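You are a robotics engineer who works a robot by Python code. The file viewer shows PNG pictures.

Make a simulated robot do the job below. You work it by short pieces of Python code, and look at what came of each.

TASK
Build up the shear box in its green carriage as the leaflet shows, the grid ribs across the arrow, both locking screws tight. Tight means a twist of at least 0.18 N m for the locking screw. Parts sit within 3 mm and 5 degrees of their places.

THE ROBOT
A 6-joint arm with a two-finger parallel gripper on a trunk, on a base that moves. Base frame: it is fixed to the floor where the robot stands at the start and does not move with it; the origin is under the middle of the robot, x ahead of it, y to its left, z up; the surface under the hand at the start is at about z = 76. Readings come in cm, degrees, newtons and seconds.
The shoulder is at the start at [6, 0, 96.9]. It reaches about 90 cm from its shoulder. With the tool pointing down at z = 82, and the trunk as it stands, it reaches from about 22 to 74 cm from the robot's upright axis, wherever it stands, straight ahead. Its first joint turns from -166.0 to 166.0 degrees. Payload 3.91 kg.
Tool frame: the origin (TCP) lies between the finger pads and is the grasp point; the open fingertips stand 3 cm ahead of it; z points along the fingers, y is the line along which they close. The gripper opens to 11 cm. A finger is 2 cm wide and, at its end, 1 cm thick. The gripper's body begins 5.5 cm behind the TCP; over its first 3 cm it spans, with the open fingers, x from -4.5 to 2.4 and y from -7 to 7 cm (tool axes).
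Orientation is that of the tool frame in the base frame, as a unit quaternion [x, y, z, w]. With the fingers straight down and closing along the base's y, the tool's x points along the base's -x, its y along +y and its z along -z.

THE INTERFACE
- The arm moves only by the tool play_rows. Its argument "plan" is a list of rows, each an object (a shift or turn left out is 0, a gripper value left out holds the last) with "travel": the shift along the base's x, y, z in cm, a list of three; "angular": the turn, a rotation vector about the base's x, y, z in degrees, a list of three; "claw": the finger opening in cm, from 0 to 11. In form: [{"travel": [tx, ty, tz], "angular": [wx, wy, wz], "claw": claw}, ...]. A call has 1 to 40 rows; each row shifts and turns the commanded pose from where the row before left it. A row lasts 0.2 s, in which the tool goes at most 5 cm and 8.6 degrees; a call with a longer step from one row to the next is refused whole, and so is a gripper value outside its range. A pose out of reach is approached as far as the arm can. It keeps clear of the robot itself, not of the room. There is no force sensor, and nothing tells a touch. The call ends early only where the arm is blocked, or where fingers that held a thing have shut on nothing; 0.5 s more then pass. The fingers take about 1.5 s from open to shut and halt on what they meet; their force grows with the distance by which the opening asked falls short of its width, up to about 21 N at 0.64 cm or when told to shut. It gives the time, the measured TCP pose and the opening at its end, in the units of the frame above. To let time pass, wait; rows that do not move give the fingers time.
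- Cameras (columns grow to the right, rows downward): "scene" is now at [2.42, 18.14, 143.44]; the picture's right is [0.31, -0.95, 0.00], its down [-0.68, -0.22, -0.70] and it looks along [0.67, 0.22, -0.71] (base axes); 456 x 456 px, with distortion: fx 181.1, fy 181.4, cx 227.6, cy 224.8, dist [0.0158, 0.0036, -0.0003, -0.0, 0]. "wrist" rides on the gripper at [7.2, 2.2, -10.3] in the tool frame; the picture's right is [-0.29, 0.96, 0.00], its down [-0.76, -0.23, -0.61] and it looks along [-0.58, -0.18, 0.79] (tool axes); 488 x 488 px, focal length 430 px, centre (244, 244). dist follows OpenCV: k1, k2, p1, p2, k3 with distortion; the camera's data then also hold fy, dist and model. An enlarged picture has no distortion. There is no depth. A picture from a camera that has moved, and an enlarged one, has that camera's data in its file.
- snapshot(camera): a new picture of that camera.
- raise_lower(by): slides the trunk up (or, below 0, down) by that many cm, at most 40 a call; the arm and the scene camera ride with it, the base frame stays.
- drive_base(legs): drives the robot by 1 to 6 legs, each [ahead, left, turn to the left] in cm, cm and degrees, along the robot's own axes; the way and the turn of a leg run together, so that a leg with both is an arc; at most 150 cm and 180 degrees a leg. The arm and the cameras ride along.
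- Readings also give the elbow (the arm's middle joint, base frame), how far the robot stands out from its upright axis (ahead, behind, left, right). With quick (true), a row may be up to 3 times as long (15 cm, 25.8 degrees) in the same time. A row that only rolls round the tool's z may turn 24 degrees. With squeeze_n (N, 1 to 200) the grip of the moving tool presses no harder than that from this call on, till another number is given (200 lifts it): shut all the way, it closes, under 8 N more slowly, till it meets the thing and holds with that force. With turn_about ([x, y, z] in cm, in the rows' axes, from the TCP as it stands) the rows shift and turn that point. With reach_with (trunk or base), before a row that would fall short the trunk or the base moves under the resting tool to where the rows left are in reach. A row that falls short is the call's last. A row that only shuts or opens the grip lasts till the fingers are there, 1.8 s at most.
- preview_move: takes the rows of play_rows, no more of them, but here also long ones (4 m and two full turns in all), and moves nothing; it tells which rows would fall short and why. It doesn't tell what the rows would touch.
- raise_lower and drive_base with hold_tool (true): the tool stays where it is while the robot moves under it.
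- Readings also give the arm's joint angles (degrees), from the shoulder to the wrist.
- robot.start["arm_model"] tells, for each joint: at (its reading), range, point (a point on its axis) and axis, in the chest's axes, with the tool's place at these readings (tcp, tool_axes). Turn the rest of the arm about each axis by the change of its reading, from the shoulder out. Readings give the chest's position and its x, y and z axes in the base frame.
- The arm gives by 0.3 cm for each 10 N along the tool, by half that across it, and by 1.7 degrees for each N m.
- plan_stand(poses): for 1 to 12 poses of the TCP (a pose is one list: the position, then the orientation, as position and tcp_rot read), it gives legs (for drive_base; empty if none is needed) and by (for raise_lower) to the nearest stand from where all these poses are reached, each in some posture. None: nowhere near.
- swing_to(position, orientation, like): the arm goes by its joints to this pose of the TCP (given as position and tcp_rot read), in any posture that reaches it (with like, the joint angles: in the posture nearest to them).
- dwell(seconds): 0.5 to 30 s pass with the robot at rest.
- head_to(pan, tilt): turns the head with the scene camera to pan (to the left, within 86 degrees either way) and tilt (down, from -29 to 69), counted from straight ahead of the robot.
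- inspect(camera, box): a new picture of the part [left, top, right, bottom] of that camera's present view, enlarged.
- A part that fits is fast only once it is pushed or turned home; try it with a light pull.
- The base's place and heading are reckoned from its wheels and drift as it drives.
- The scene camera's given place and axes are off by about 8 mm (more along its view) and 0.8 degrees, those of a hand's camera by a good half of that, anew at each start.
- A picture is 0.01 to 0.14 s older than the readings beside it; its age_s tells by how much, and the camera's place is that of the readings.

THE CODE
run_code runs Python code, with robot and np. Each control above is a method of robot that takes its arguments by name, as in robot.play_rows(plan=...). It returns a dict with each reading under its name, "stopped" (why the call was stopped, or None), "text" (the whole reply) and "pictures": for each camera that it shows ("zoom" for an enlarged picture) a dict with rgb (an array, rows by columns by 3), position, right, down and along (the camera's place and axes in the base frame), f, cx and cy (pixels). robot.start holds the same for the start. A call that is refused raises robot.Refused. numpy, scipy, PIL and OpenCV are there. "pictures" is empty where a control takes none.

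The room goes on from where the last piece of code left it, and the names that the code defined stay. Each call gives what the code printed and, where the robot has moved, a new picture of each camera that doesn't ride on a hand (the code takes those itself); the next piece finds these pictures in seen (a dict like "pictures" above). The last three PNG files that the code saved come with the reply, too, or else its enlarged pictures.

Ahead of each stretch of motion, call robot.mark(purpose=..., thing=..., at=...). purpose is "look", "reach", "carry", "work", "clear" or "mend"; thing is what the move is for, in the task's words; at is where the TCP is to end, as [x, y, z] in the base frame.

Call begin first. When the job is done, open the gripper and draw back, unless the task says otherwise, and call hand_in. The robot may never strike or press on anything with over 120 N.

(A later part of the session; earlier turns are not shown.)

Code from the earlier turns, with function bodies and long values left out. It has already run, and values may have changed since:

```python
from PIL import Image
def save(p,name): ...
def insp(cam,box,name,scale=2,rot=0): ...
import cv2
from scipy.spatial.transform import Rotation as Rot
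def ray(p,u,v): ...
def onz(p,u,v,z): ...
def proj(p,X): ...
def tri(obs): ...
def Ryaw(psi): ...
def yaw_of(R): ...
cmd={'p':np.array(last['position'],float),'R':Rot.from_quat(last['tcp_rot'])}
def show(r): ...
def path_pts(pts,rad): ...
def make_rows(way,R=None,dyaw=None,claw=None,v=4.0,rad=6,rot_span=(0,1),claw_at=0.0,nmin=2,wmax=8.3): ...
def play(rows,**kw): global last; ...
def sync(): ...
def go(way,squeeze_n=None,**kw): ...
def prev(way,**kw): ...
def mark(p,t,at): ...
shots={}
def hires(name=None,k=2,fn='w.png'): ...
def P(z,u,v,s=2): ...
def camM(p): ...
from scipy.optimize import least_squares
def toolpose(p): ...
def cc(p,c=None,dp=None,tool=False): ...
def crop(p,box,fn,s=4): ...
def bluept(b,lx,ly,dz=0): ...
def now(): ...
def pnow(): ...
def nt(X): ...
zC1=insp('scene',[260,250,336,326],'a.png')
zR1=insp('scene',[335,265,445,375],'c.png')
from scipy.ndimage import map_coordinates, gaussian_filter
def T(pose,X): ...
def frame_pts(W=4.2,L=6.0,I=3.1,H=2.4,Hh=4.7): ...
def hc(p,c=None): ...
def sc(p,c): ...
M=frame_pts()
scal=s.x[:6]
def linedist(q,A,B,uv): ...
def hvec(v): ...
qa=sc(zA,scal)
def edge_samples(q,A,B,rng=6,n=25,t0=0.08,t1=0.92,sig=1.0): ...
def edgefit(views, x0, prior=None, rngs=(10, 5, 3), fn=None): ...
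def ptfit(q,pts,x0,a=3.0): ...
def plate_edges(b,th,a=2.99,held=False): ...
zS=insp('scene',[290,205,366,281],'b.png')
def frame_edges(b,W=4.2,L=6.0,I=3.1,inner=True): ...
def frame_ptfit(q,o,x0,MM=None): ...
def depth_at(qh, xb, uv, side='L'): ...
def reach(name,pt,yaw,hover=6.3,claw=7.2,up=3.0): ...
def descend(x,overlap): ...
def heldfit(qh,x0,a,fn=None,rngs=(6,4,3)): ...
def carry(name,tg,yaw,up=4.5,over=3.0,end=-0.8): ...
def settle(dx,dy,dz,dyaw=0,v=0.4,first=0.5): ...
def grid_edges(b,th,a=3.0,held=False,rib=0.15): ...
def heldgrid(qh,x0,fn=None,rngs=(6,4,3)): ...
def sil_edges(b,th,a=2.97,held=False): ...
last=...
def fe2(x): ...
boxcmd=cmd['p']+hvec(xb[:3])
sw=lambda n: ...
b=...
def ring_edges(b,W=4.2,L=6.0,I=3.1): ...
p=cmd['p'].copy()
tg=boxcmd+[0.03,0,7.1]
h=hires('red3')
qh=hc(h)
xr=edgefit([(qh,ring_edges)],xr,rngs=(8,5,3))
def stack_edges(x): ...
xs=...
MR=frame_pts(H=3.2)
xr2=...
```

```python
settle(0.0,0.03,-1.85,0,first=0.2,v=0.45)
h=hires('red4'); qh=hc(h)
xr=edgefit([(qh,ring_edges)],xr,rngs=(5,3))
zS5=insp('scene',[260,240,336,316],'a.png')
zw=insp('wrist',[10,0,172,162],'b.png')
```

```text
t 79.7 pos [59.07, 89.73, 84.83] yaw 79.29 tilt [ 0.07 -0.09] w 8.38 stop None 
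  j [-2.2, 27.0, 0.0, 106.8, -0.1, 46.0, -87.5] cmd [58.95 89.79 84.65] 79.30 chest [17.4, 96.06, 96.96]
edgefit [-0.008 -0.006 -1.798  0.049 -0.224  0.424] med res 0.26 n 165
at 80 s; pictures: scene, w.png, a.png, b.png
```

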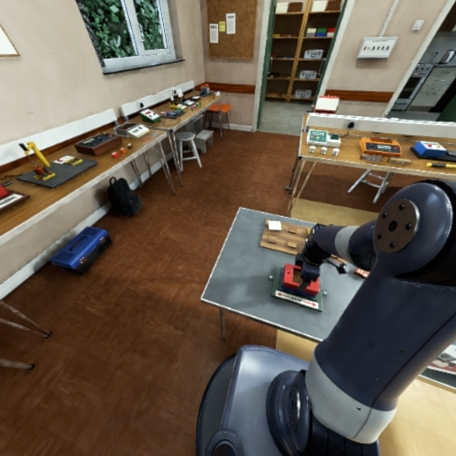

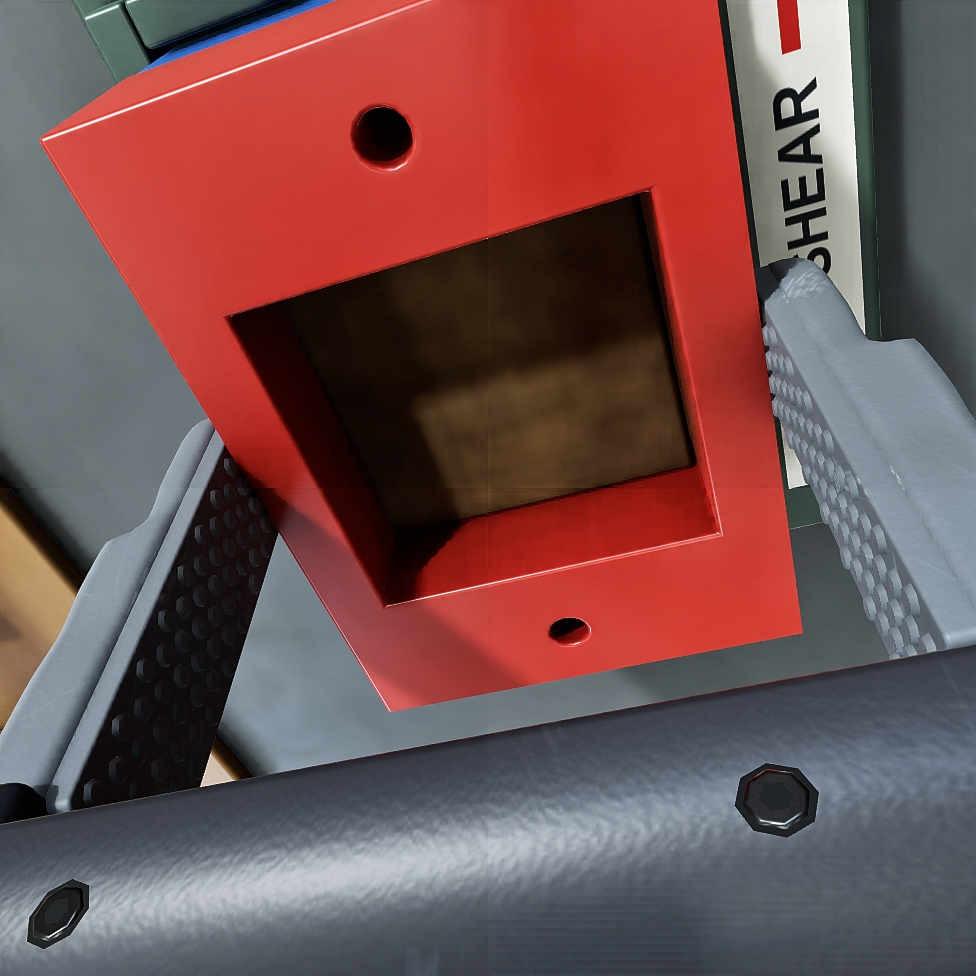

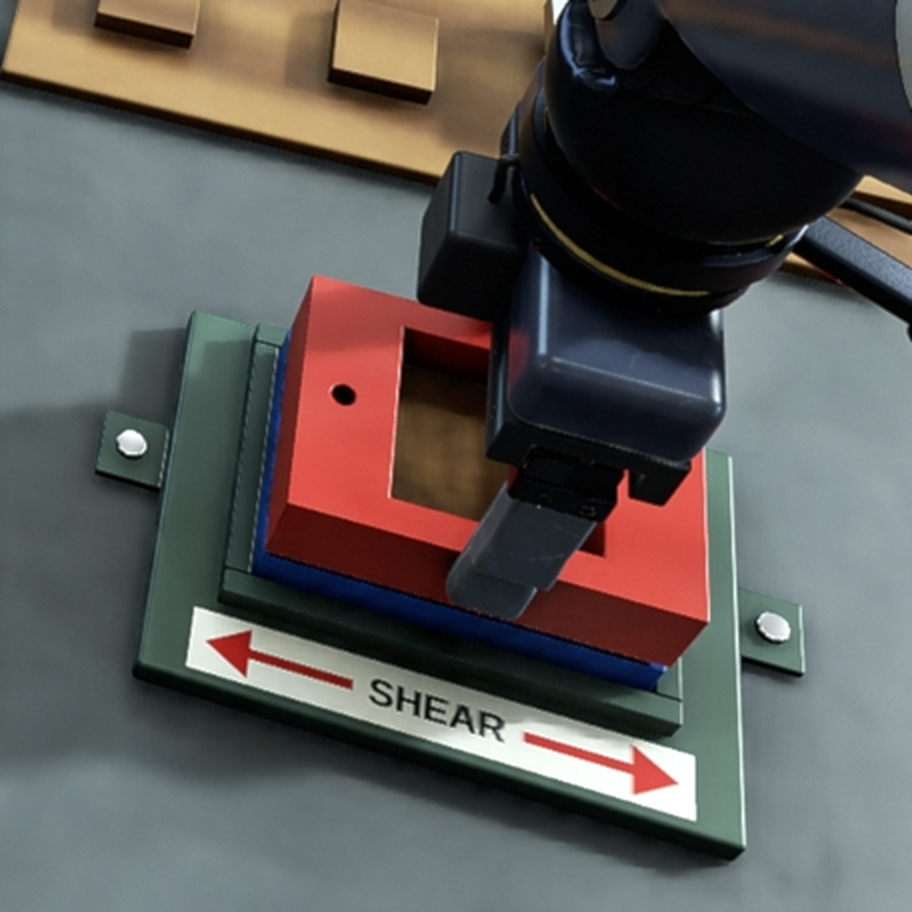

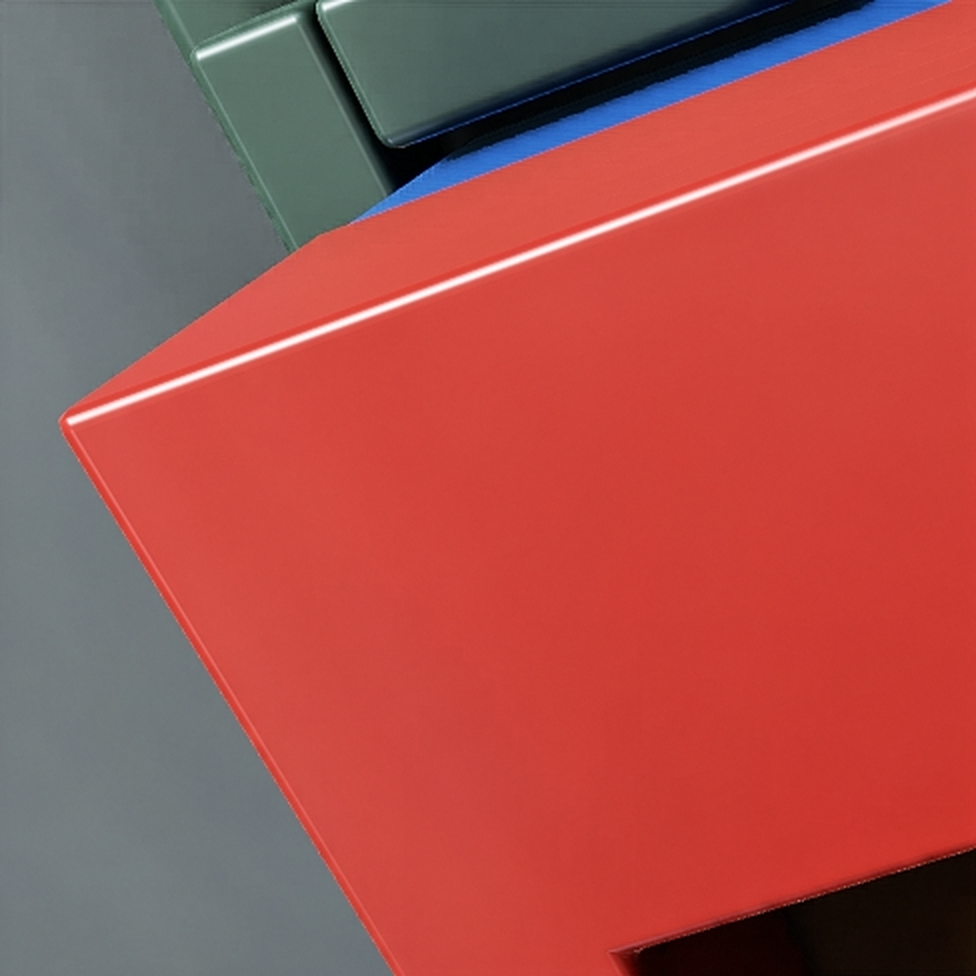

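```python
qs5=sc(zS5,scal); qs5['rgb']=np.array(Image.fromarray(zS5['rgb']).resize((912,912),Image.BICUBIC)); qs5['f']*=2; qs5['cx']*=2; qs5['cy']*=2
qz=hc(zw); 
def res(x):
    hp=x[:6]; b=x[6:12]; rr=x[12:18]
    r=list((hp-[59.05,89.7,84.8,-10.7,0,0])/[.2,.2,.2,.3,.3,.3])+[(b[4]+.1)/.2,(b[5]-.1)/.2]+list((rr-xr)/[.01,.01,.02,.1,.2,.2])
    for n,uv in dict(FLb=(266,553),FRb=(668,667),BL=(314,275),FL=(287,501),FR=(709,621),iBL=(403,326),iFL=(392,497),hL=(343,394)).items(): r+=list(proj(qs5,T(hp,T(rr,MR[n])))[0]-uv)
    for n,uv in dict(BL=(287,270),BR=(663,371),FR=(663,613),FL=(259,494),hL=(314.5,387.5),hR=(620,473)).items(): r+=list(proj(qs5,T(hp,T(b,M[n])))[0]-np.array(uv)-(1,60))
    r+=[linedist(qz,T(rr,MR['BR']),T(rr,MR['BRb']),np.array(uv)/2)*2 for uv in [(60,420),(318,236)]]
    r+=[linedist(qz,T(rr,MR['FRb']),T(rr,MR['BRb']),np.array(uv)/2)*2 for uv in [(950,2),(318,236)]]
    r+=[linedist(qz,T(b,M['BR']),T(b,M['BRb']),np.array(uv)/2)*2 for uv in [(355,221),(443,160)]]
    return np.array(r)
s=least_squares(res,np.r_[59.05,89.7,84.8,-10.7,0,0,0,0,-5.3,0,0,0,xr]); print(s.cost,s.x); print(np.sqrt(np.diag(np.linalg.inv(s.jac.T@s.jac))))
print('red bottom',T(s.x[12:18],(0,0,-3.2)),'blue',s.x[6:12])
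```

```text
21.80716504787857 [ 58.96  89.77  84.66 -10.7    0.29  -0.34  -0.04   0.02  -5.24  -0.27  -0.26   0.01  -0.01  -0.01  -1.81   0.07  -0.47   0.35]
[0.05 0.03 0.08 0.14 0.19 0.21 0.04 0.01 0.07 0.18 0.15 0.18 0.01 0.   0.02 0.07 0.08 0.16]
red bottom [-0.03 -0.03 -5.01] blue [-0.04  0.02 -5.24 -0.27 -0.26  0.01]
at 80 s; pictures: none, as the robot has not moved
```

```python
settle(-0.02,0.04,-0.30,-0.25,first=0.4,v=0.2)
mark('clear','red upper half of the shear box',cmd['p'])
play([{'claw':9.4}])
h=hires('red5'); qh=hc(h)
xr=edgefit([(qh,ring_edges)],xr,rngs=(10,5,3))
redcmd=cmd['p']+hvec(xr[:3]); redyaw=yaw_of(now()[1])+xr[3]; print(redcmd,redyaw)
zS5=insp('scene',[260,240,336,316],'a.png')
zw=insp('wrist',[10,0,172,162],'b.png')
q=sc(zS,scal); qa2=dict(qa); qa2['position']=qa['position']+(onz(*P(q,291,461),79.9)-onz(*P(qa,587,264),79.9)); print(qa2['position']-qa['position'])
print('screw L',tri([P(q,499,252),P(qa2,756,172)]))
qb=cc(shots['black0']); print('block',tri([(qb,141,443),P(q,403,380)]),tri([(qb,83,551),P(q,437,317)]))
```

```text
t 80.5 pos [59.07, 89.77, 84.52] yaw 79.29 tilt [ 0.16 -0.02] w 8.38 stop None 
  j [-2.3, 27.3, 0.0, 106.9, 0.0, 45.5, -87.4] cmd [58.93 89.84 84.35] 79.05 chest [17.38, 96.06, 96.97]
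t 81.1 pos [59.05, 89.76, 84.48] yaw 79.29 tilt [ 0.23 -0.1 ] w 9.4 stop None 
  j [-2.2, 27.3, 0.0, 107.0, -0.1, 45.4, -87.4] cmd [58.93 89.84 84.35] 79.05 chest [17.38, 96.06, 96.97]
edgefit [ 0.015 -0.005 -1.767  0.021 -0.119  0.313] med res 0.28 n 153
[58.95 89.83 82.59] 79.24623830623558
[-1.02 -2.36  0.  ]
screw L (array([87.34, 71.87, 83.33]), [0.07322261871841079, 0.07322261871843556])
block (array([86.06, 73.35, 76.65]), [0.1168793730050394, 0.11687937300502656]) (array([86.08, 73.5 , 80.58]), [0.005413745598863858, 0.005413745598877292])
at 81 s; pictures: scene, w.png, a.png, b.png
```

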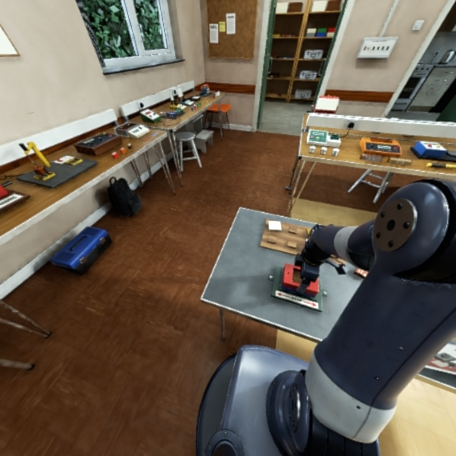

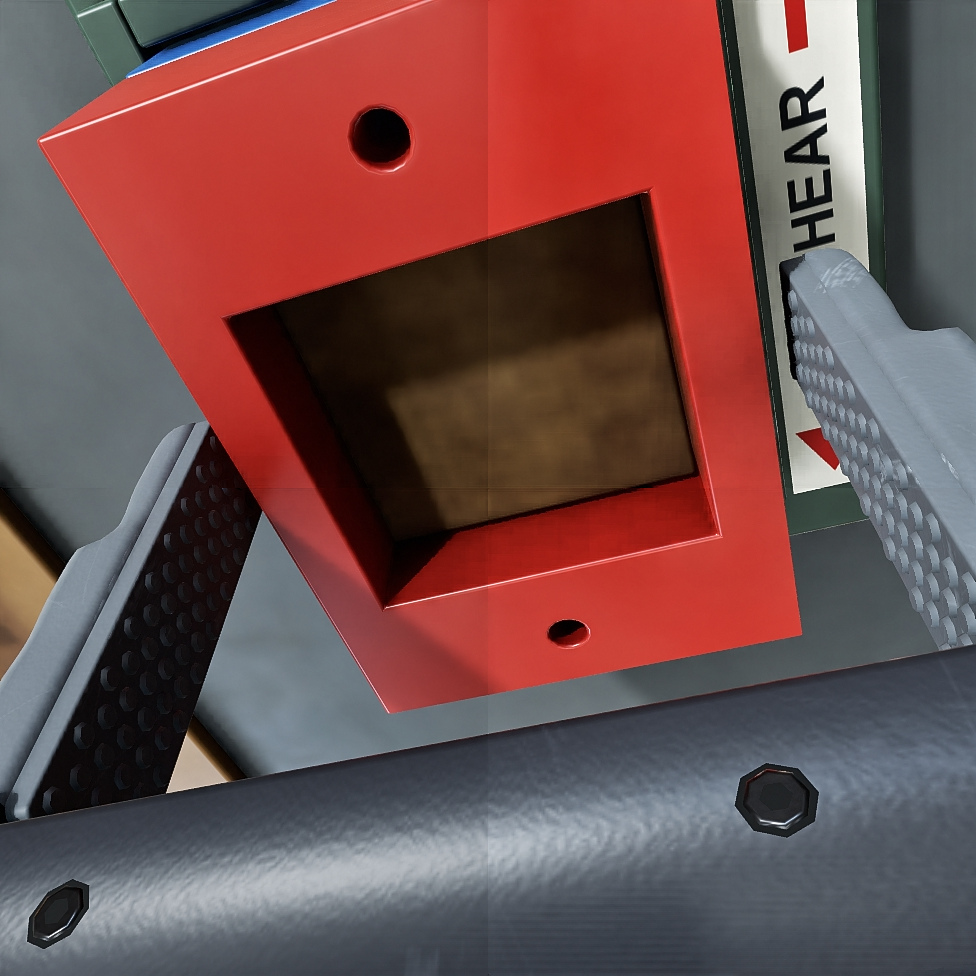

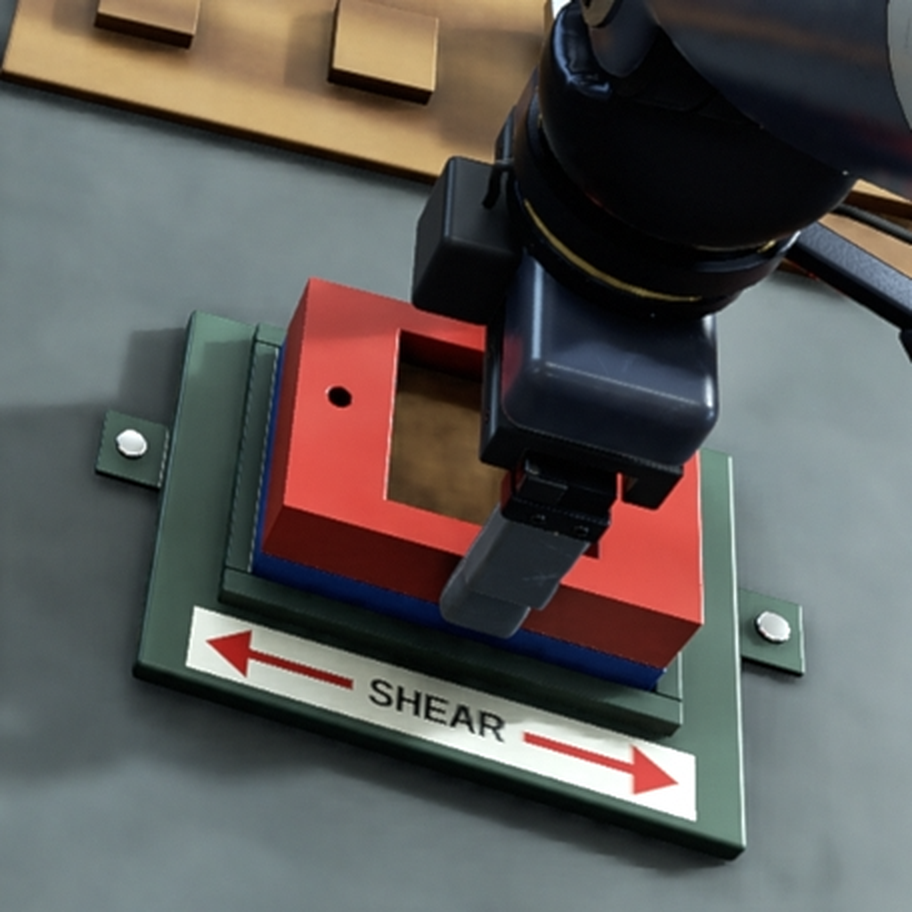

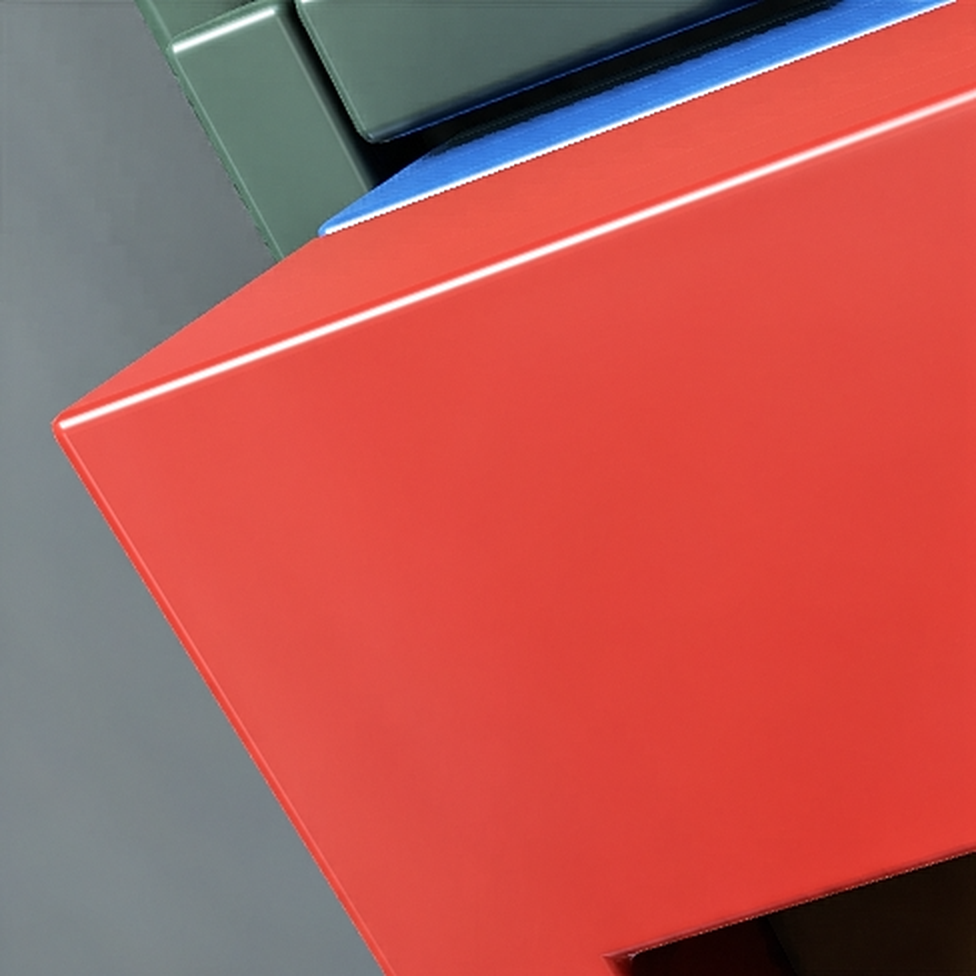

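```python
sR=onz(*P(qa2,811,190),83.33); print('screw R',sR)
S=seen['scene']; qS=sc(S,scal)
rb=np.array([17.39,96.04,0]); Rr=Rot.from_euler('z',-10.5,degrees=True)
for X in (onz(*P(sc(zR1,scal),0,662),75.85),onz(*P(sc(zR1,scal),330,772),75.85),onz(*P(sc(zC1,scal),0,823),75.85),onz(*P(sc(zC1,scal),260,910),75.85)): print('edge',Rr.inv().apply(X-rb))
qq=list(Ryaw(79).as_quat())
for s_ in ([87.3,71.9],sR[:2]):
    prev([cmd['p']+[0,0,5],[s_[0],s_[1],92],[s_[0],s_[1],85.2]],R=Ryaw(79),rad=1)
    print(robot.plan_stand(poses=[[float(s_[0]),float(s_[1]),z]+[float(v) for v in qq] for z in (85.2,92)])['text'])
print(last['text'])
```

```text
screw R [86.59 67.33 83.33]
edge [ 25.19 -10.68  75.85]
edge [ 25.18 -22.    75.85]
edge [25.34 12.92 75.85]
edge [25.32  5.46 75.85]
14 every row is in reach
legs: [[15.0, 0.0, 0.0]]
by: 10.0
15 would fall short: row 12 (row 12: joint 3 at its end (1 is at the shoulder); short by 0.7 cm and 0.0 degrees; another posture of the arm reaches the last pose; with reach_with the robot looks for a place from which the rows are in reach)
legs: [[15.0, 0.0, 0.0]]
by: 10.0
t: 81.1
position: [59.05, 89.76, 84.48]
tcp_rot: [-0.638, 0.77, -0.002, 0.001]
width: 9.4
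joint angles: [-2.2, 27.3, 0.0, 107.0, -0.1, 45.4, -87.4]
elbow: [37.12, 92.84, 130.87]
joints allow a turn about the tool's z of: [260.0, -80.0]
trunk travel left (down, up): [-40.9, 18.1]
robot x, y, heading: [17.29, 96.47, -10.6]
stands out: [48.3, 29.6, 29.6, 29.6]
chest position: [17.38, 96.06, 96.97]
chest axes: [[0.9833, -0.182, -0.0006], [0.182, 0.9833, -0.0005], [0.0006, 0.0004, 1.0]]
head pan, tilt: [18.1, 45.5]
at 81 s; pictures: scene
```

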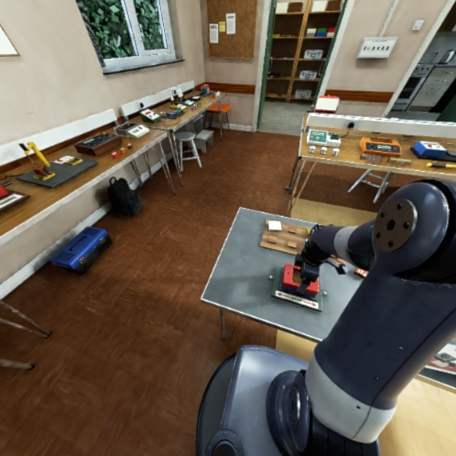

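```python
mark('clear','red upper half of the shear box',cmd['p']+[0,0,8])
z0=last['chest position'][2]
last=robot.raise_lower(by=8); cmd['p']=cmd['p']+[0,0,last['chest position'][2]-z0]; show(last); pnow()
prev([[86.5,67.4,92],[86.5,67.4,85]],R=Ryaw(79),rad=0.5)
tg=np.array([87.22,71.95,89.0])
mark('reach','first locking screw',[87.3,71.9,85.1])
go([[tg[0],tg[1],91.5],tg],R=Ryaw(79.3),claw=4.0,rad=2.5)
pnow()
h=hires('scrL0'); qh=hc(h)
zS6=insp('scene',[290,205,366,281],'a.png')
```

```text
t 82.6 pos [58.94, 89.74, 92.42] yaw 79.29 tilt [ 0.07 -0.09] w 9.4 stop None 
  j [-2.2, 27.4, 0.0, 107.0, -0.1, 45.3, -87.4] cmd [58.93 89.84 92.25] 79.05 chest [17.43, 96.05, 104.87]
cam-tcp [59.01 89.72 92.3 ] yaw 79.18 tilt [ 0.06 -0.14] minus cmd [ 0.08 -0.11  0.04]
14 every row is in reach
t 85.9 pos [87.29, 71.92, 89.31] yaw 79.29 tilt [ 0.07 -0.09] w 3.98 stop None 
  j [9.3, 76.8, 0.0, 18.7, -0.1, 84.2, -99.0] cmd [87.22 71.95 89.  ] 79.30 chest [17.52, 96.05, 104.94]
cam-tcp [87.26 71.88 89.17] yaw 79.19 tilt [ 0.06 -0.07] minus cmd [ 0.04 -0.07  0.17]
at 86 s; pictures: scene, w.png, a.png
```

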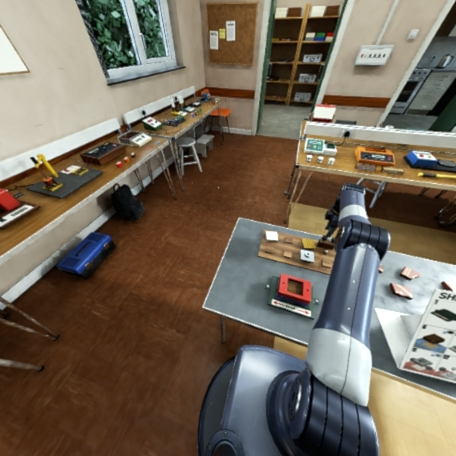

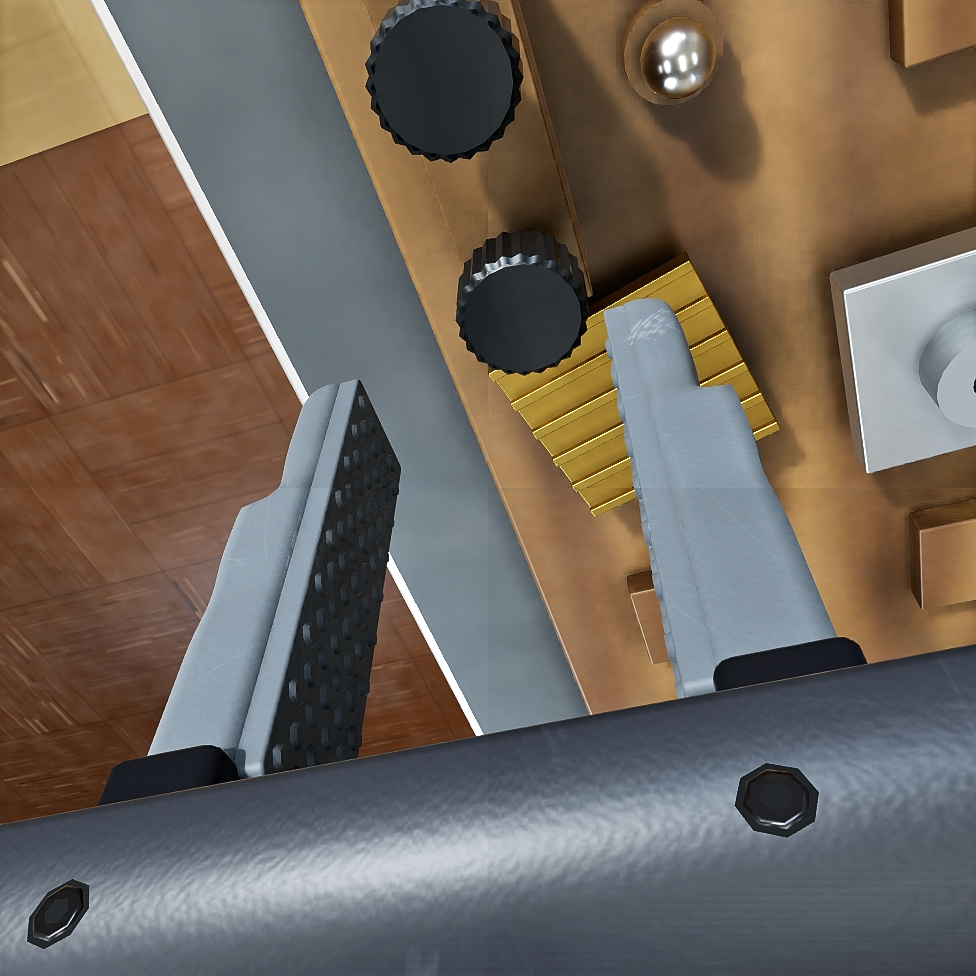

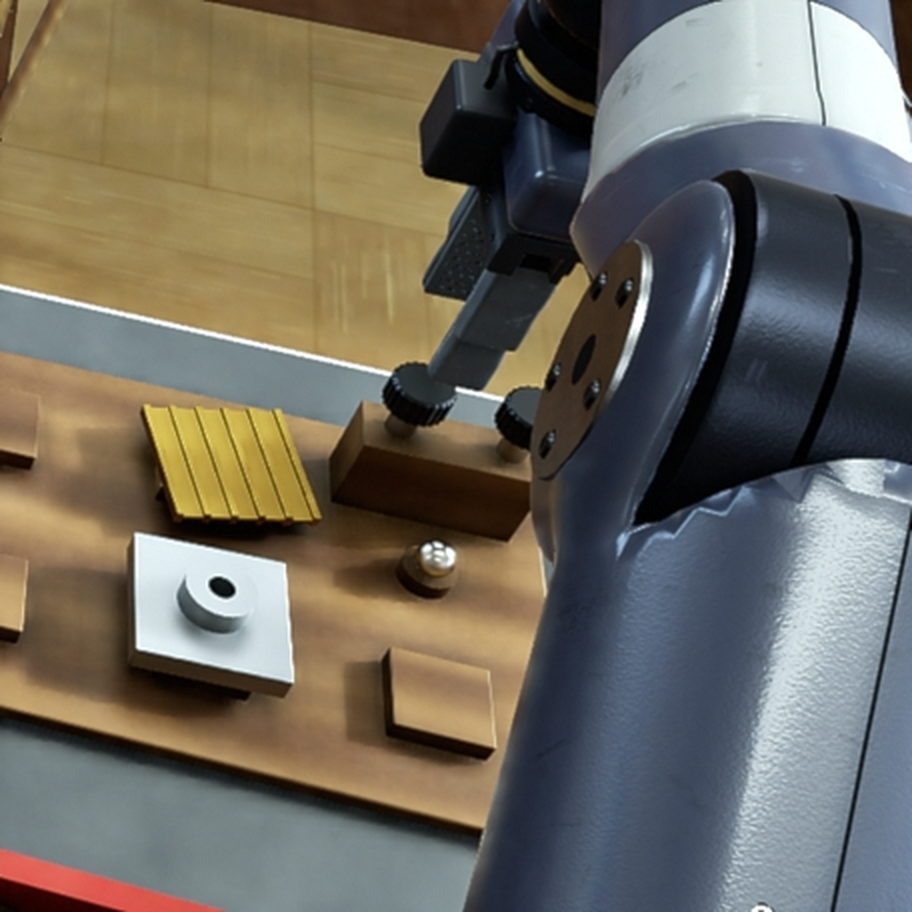

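```python
q=cc(h)
print(tri([(q,522,318),P(sc(zS6,scal),420,387),P(sc(zS,scal),499,252)]))
print('ball',tri([(q,678,59),P(sc(zS6,scal),437,558),(cc(shots['black0']),174,326),(cc(shots['black1']),69,441)]))
for z in (-5.7,-5.85,-6.0): print(onz(qh,522,318,z),onz(qh,444,82,z))
zw=insp('wrist',[220,110,302,192],'a.png'); zwL0=zw
print(cc(h)['position'],ptfit(q,[(594,517),None,(690,260),(779,430)],[86.6,78,78.2,4.6]))
```

```text
(array([86.88, 72.07, 83.58]), [0.13570357824520057, 0.06286141371957615, 0.07291054778839873])
ball (array([82.23, 70.46, 78.18]), [0.08146586406594039, 0.11649632684653291, 0.09260547197860154, 0.07839270299268872])
[-0.5   0.06 -5.7 ] [-0.45 -4.37 -5.7 ]
[-0.48  0.13 -5.85] [-0.43 -4.34 -5.85]
[-0.46  0.2  -6.  ] [-0.42 -4.31 -6.  ]
ptfit [86.27 78.22 78.12  4.66] 0.39
[83.59 65.18 98.59] [86.27 78.22 78.12  4.66]
at 86 s; pictures: a.png
```

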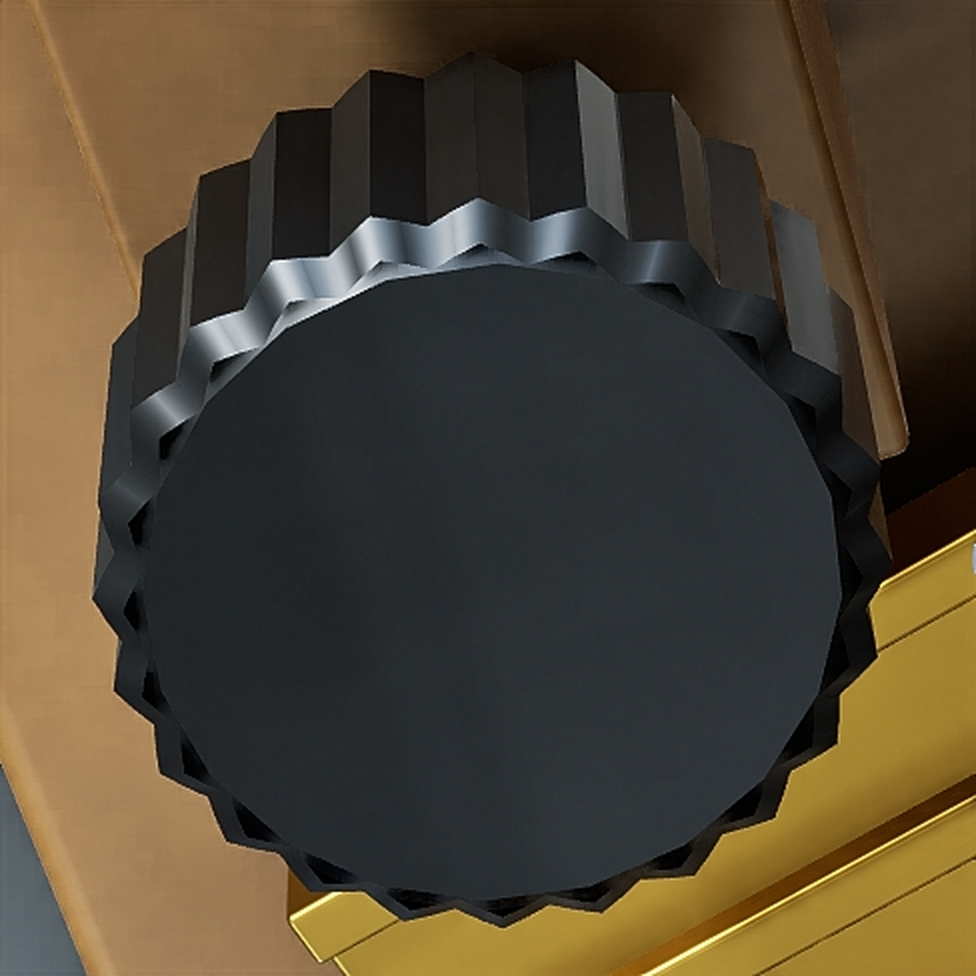

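```python
tips=[(478,197),(584,207),(686,241),(772,299),(840,375),(880,464),(892,560),(878,656),(837,744),(775,818),(694,876),(601,912),(503,927),(404,920),(311,891),(228,841),(160,772),(113,690),(92,598),(98,501),(131,409),(190,327),(272,261),(371,216)]
bot={0:(473,51),1:(576,59),2:(672,93),3:(754,149),23:(370,70),22:(276,113),21:(199,177),20:(143,256)}
qz=hc(zw)
def res(x,R):
    r=[]
    for i,uv in enumerate(tips):
        a=np.radians(-15*i); r+=list(proj(qz,T(x[:6],(R*np.cos(a),R*np.sin(a),0)))[0]*2-uv)
        if i in bot: r+=list(proj(qz,T(x[:6],(R*np.cos(a),R*np.sin(a),-x[6])))[0]*2-bot[i])
    return r
for R in (1.25,1.3,1.35):
    s=least_squares(res,[-.5,0.1,-5.9,-105,0,0,1.0],args=(R,)); print(R,s.cost,s.x)
s=least_squares(res,[-.5,0.1,-5.9,-105,0,0,1.0],args=(1.3,)); xs=s.x
```

```text
1.25 29.118463200713972 [  -0.57   -0.2    -5.18 -104.18   -0.11    0.      1.16]
1.3 29.118463200680313 [  -0.5     0.08   -5.76 -104.18   -0.11    0.      1.21]
1.35 29.1184632006714 [  -0.43    0.36   -6.35 -104.18   -0.11    0.      1.25]
at 86 s; pictures: none, as the robot has not moved
```

```python
scrRcmd=cmd['p']+hvec([-0.46,-4.39,-5.64]); print(scrRcmd)
descend([-0.5,0.08,-5.64,0],1.3)
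h=hires('scrL1'); qh=hc(h)
BOXH=[208,140,316,248]
zw=insp('wrist',BOXH,'a.png')
```

```text
[85.95 67.72 83.36]
t 87.2 pos [86.87, 72.18, 85.39] yaw 79.29 tilt [ 0.07 -0.09] w 3.98 stop None 
  j [9.3, 78.2, 0.0, 22.9, -0.1, 78.7, -99.0] cmd [86.74 72.12 85.06] 79.30 chest [17.52, 96.05, 104.94]
at 87 s; pictures: scene, w.png, a.png
```

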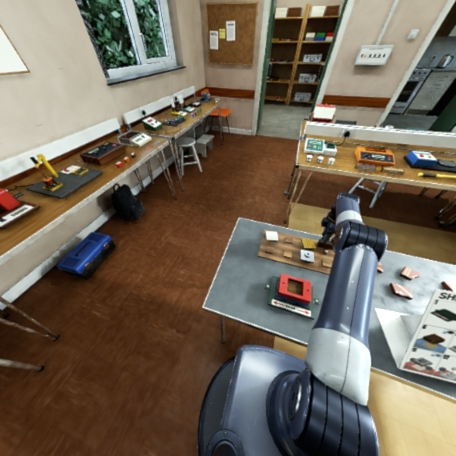

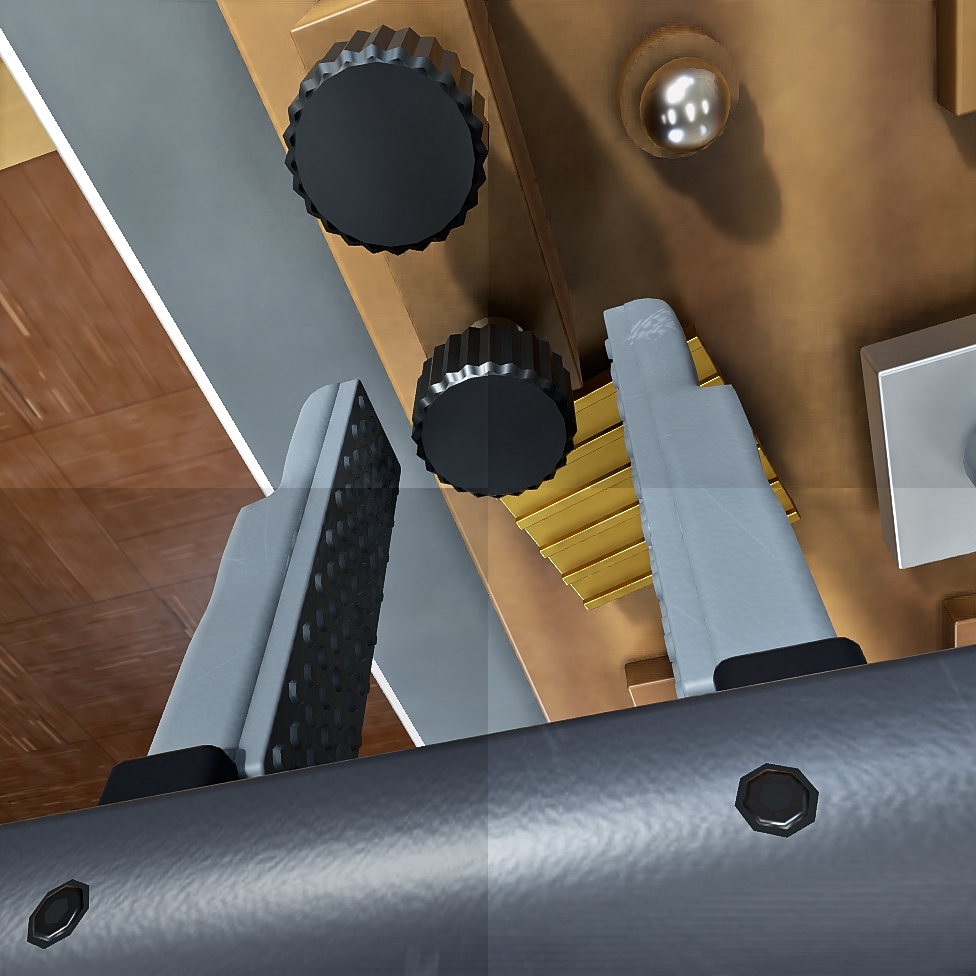

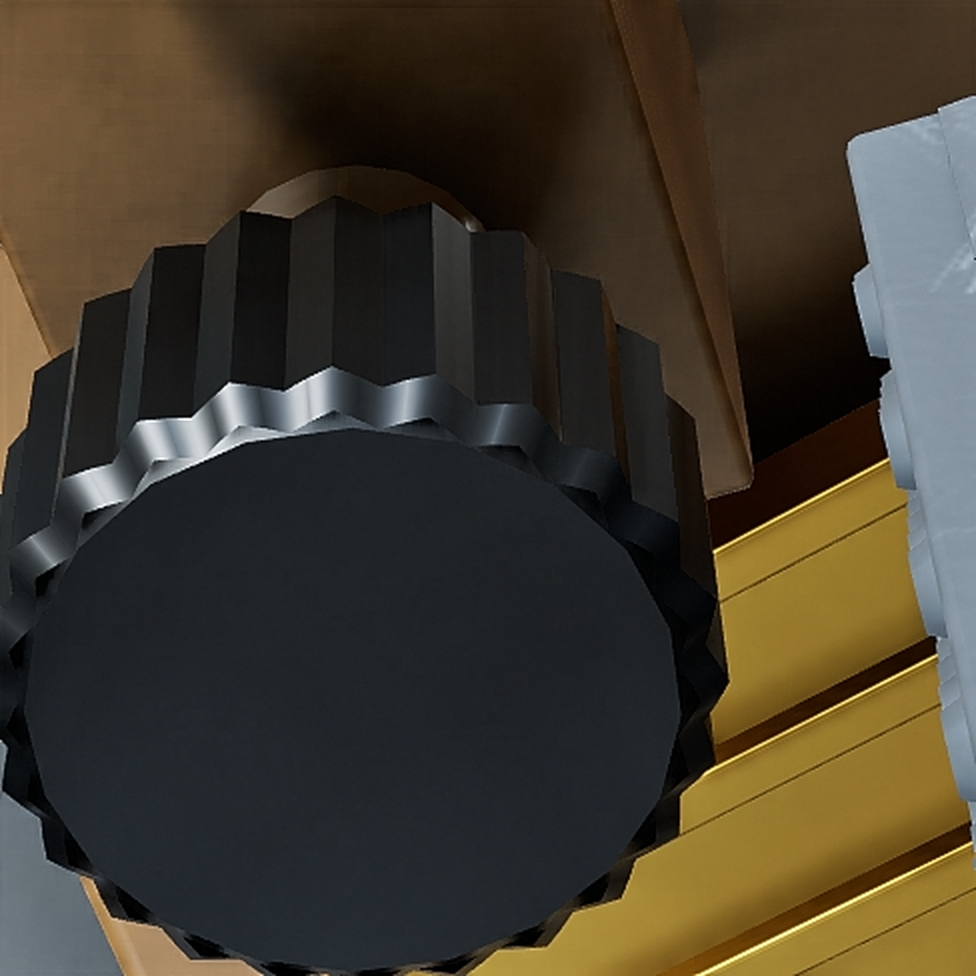

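```python
from scipy.optimize import minimize
BOXH=[190,142,310,262]
def headfit(z,x0=(0,0,-1.85),fn=None,span=0.25,R=1.3,Rv=1.21,free_tilt=False):
    q=hc(z); img=np.log(np.asarray(z['rgb'],float)+12)
    def grads(sig):
        g=gaussian_filter(img,(sig,sig,0)); return np.gradient(g,axis=1),np.gradient(g,axis=0)
    def segs(x):
        a=np.radians(x[3]+7.5*np.arange(49)); rr=np.where(np.arange(49)%2==0,R,Rv); ring=np.stack([rr*np.cos(a),rr*np.sin(a),0*a],1)
        cd=q['position'][:2]-x[:2]; cd/=np.linalg.norm(cd); mid=(ring[1:]+ring[:-1])/2; f=mid[:,:2]@cd/1.25
        pose=[x[0],x[1],x[2],0]+(list(x[4:6]) if len(x)>4 else [0,0])
        top=proj(q,T(pose,ring)); botm=proj(q,T(pose,ring-[0,0,1.21]))
        wn=np.clip((f-0.35)/0.2,0,1); wf=np.clip((-f-0.1)/0.2,0,1)
        A=np.r_[top[:-1],botm[:-1]];B=np.r_[top[1:],botm[1:]]; w=np.r_[wn+wf,wn]; m=w>0
        return A[m],B[m],w[m]
    ts=np.array([.15,.38,.62,.85])
    def score(x,G):
        A,B,w=segs(np.asarray(x,float)); d=B-A; d/=np.linalg.norm(d,axis=1)[:,None]
        pts=(A[:,None]+(B-A)[:,None]*ts[None,:,None]).reshape(-1,2)-0.5; d=np.repeat(d,len(ts),0); w=np.repeat(w,len(ts))
        v=0
        for k in range(3):
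            gx=map_coordinates(G[0][...,k],[pts[:,1],pts[:,0]],order=1); gy=map_coordinates(G[1][...,k],[pts[:,1],pts[:,0]],order=1)
            v=v+(gy*d[:,0]-gx*d[:,1])**2
        return -np.sum(w*v**0.35)/w.sum()
    G=grads(2.5); G1=grads(1.0); c=[]
    for dx in np.arange(-span,span+.01,0.04):
        for dy in np.arange(-span,span+.01,0.04):
            for ph in (0,3.75,7.5,11.25):
                x=[x0[0]+dx,x0[1]+dy,x0[2],ph]; c.append((score(x,G),x))
    c.sort(key=lambda t:t[0]); best=None
    for _,x in c[:4]:
        for g in (G,G1):
            x=np.array(x); sim=np.vstack([x,x+np.array([[.02,0,0,0],[0,.02,0,0],[0.018,0.06,-.1,0],[0,0,0,1.5]])])
            r=minimize(score,x,args=(g,),method='Nelder-Mead',options=dict(initial_simplex=sim,xatol=1e-3,fatol=1e-6,maxiter=400)); x=r.x
        if best is None or r.fun<best.fun: best=r
    x=best.x.copy(); x[3]%=15
    if fn:
        im=np.array(Image.fromarray(z['rgb']).resize((976,976),Image.BICUBIC)); A,B,w=segs(x)
        for a,b in zip(A*2-.5,B*2-.5): cv2.line(im,tuple(int(v*16) for v in a),tuple(int(v*16) for v in b),(0,255,0),1,cv2.LINE_AA,4)
        Image.fromarray(im).resize((700,700),Image.LANCZOS).save(fn)
    print('head',np.array2string(x,precision=3),'score %.3f'%-best.fun); return x
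def zoom(box,cam='wrist'): return robot.inspect(camera=cam,box=[int(b) for b in box])['pictures']['zoom']
x=headfit(zwL0,(-.5,.1,-5.7))
x=headfit(zoom(BOXH),fn='a.png')
```

```text
head [-0.519  0.021 -5.634  0.745] score 0.574
head [-0.026 -0.126 -1.661  0.803] score 0.608
at 87 s; pictures: a.png
```

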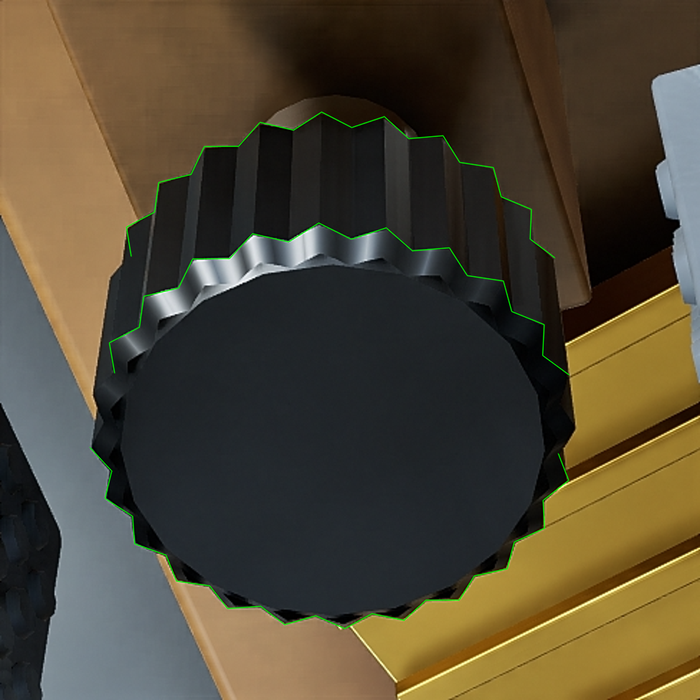

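```python
play([{'travel':list(hvec([-0.01,-0.08,0]))},{'claw':0}])
x=headfit(zoom(BOXH),(0,0,-1.7),fn='a.png')
hL=redcmd+Rot.from_euler('z',redyaw-90,degrees=True).apply([0,4.72,0]); hR=redcmd+Rot.from_euler('z',redyaw-90,degrees=True).apply([0,-4.72,0]); print(hL,hR)
p=cmd['p'].copy()
prev([p+[0,0,7.5],[hL[0],hL[1],93.0],hL+[0,0,9.6]],R=Ryaw(160),rad=[2.0,1.0],rot_span=(0.2,0.95))
```

```text
t 87.9 pos [86.82, 71.88, 85.31] yaw 79.29 tilt [ 0.07 -0.09] w 2.31 stop None 
  j [9.3, 78.2, 0.0, 22.8, -0.1, 78.8, -99.0] cmd [86.72 72.04 85.06] 79.30 chest [17.52, 96.05, 104.94]
head [-0.01  -0.066 -1.673  0.843] score 0.511
[59.83 94.47 82.59] [58.07 85.19 82.59]
16 every row is in reach
at 88 s; pictures: scene, a.png
```

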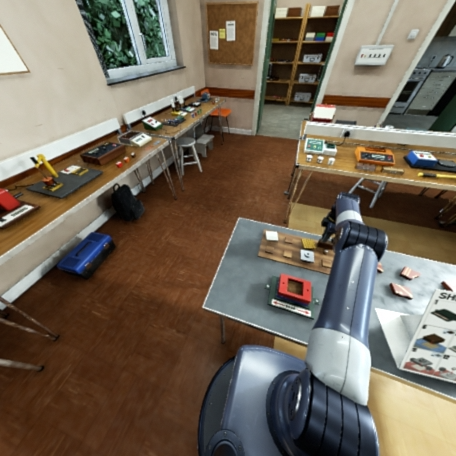

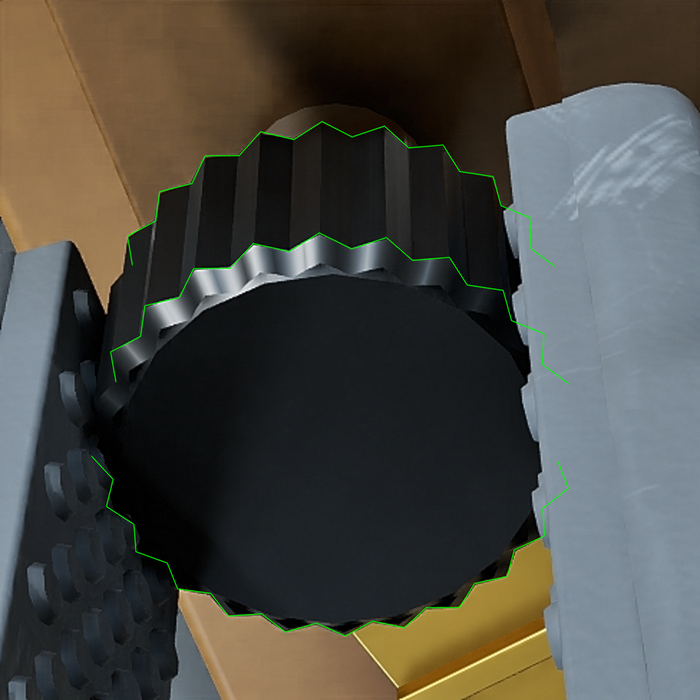

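```python
mark('carry','first locking screw',hL+[0,0,5.2])
go([p+[0,0,7.5],[hL[0],hL[1],93.0],hL+[0,0,9.5]],R=Ryaw(163),rad=[2.5,1.0],rot_span=(0.2,0.97),v=3.0)
pnow()
h=hires('scrL2'); qh=hc(h)
zS7=insp('scene',[255,245,331,321],'a.png')
zw=insp('wrist',[215,85,325,195],'b.png')
```

```text
t 92.2 pos [59.96, 94.44, 92.41] yaw 162.86 tilt [-0.02 -0.11] w 2.3 stop None 
  j [-9.6, 28.2, 0.0, 105.7, 0.0, 46.1, -164.0] cmd [59.83 94.47 92.09] 163.00 chest [17.55, 96.08, 105.02]
cam-tcp [59.89 94.44 92.4 ] yaw 163.08 tilt [-0.05 -0.07] minus cmd [ 0.07 -0.03  0.31]
at 92 s; pictures: scene, w.png, a.png, b.png
```

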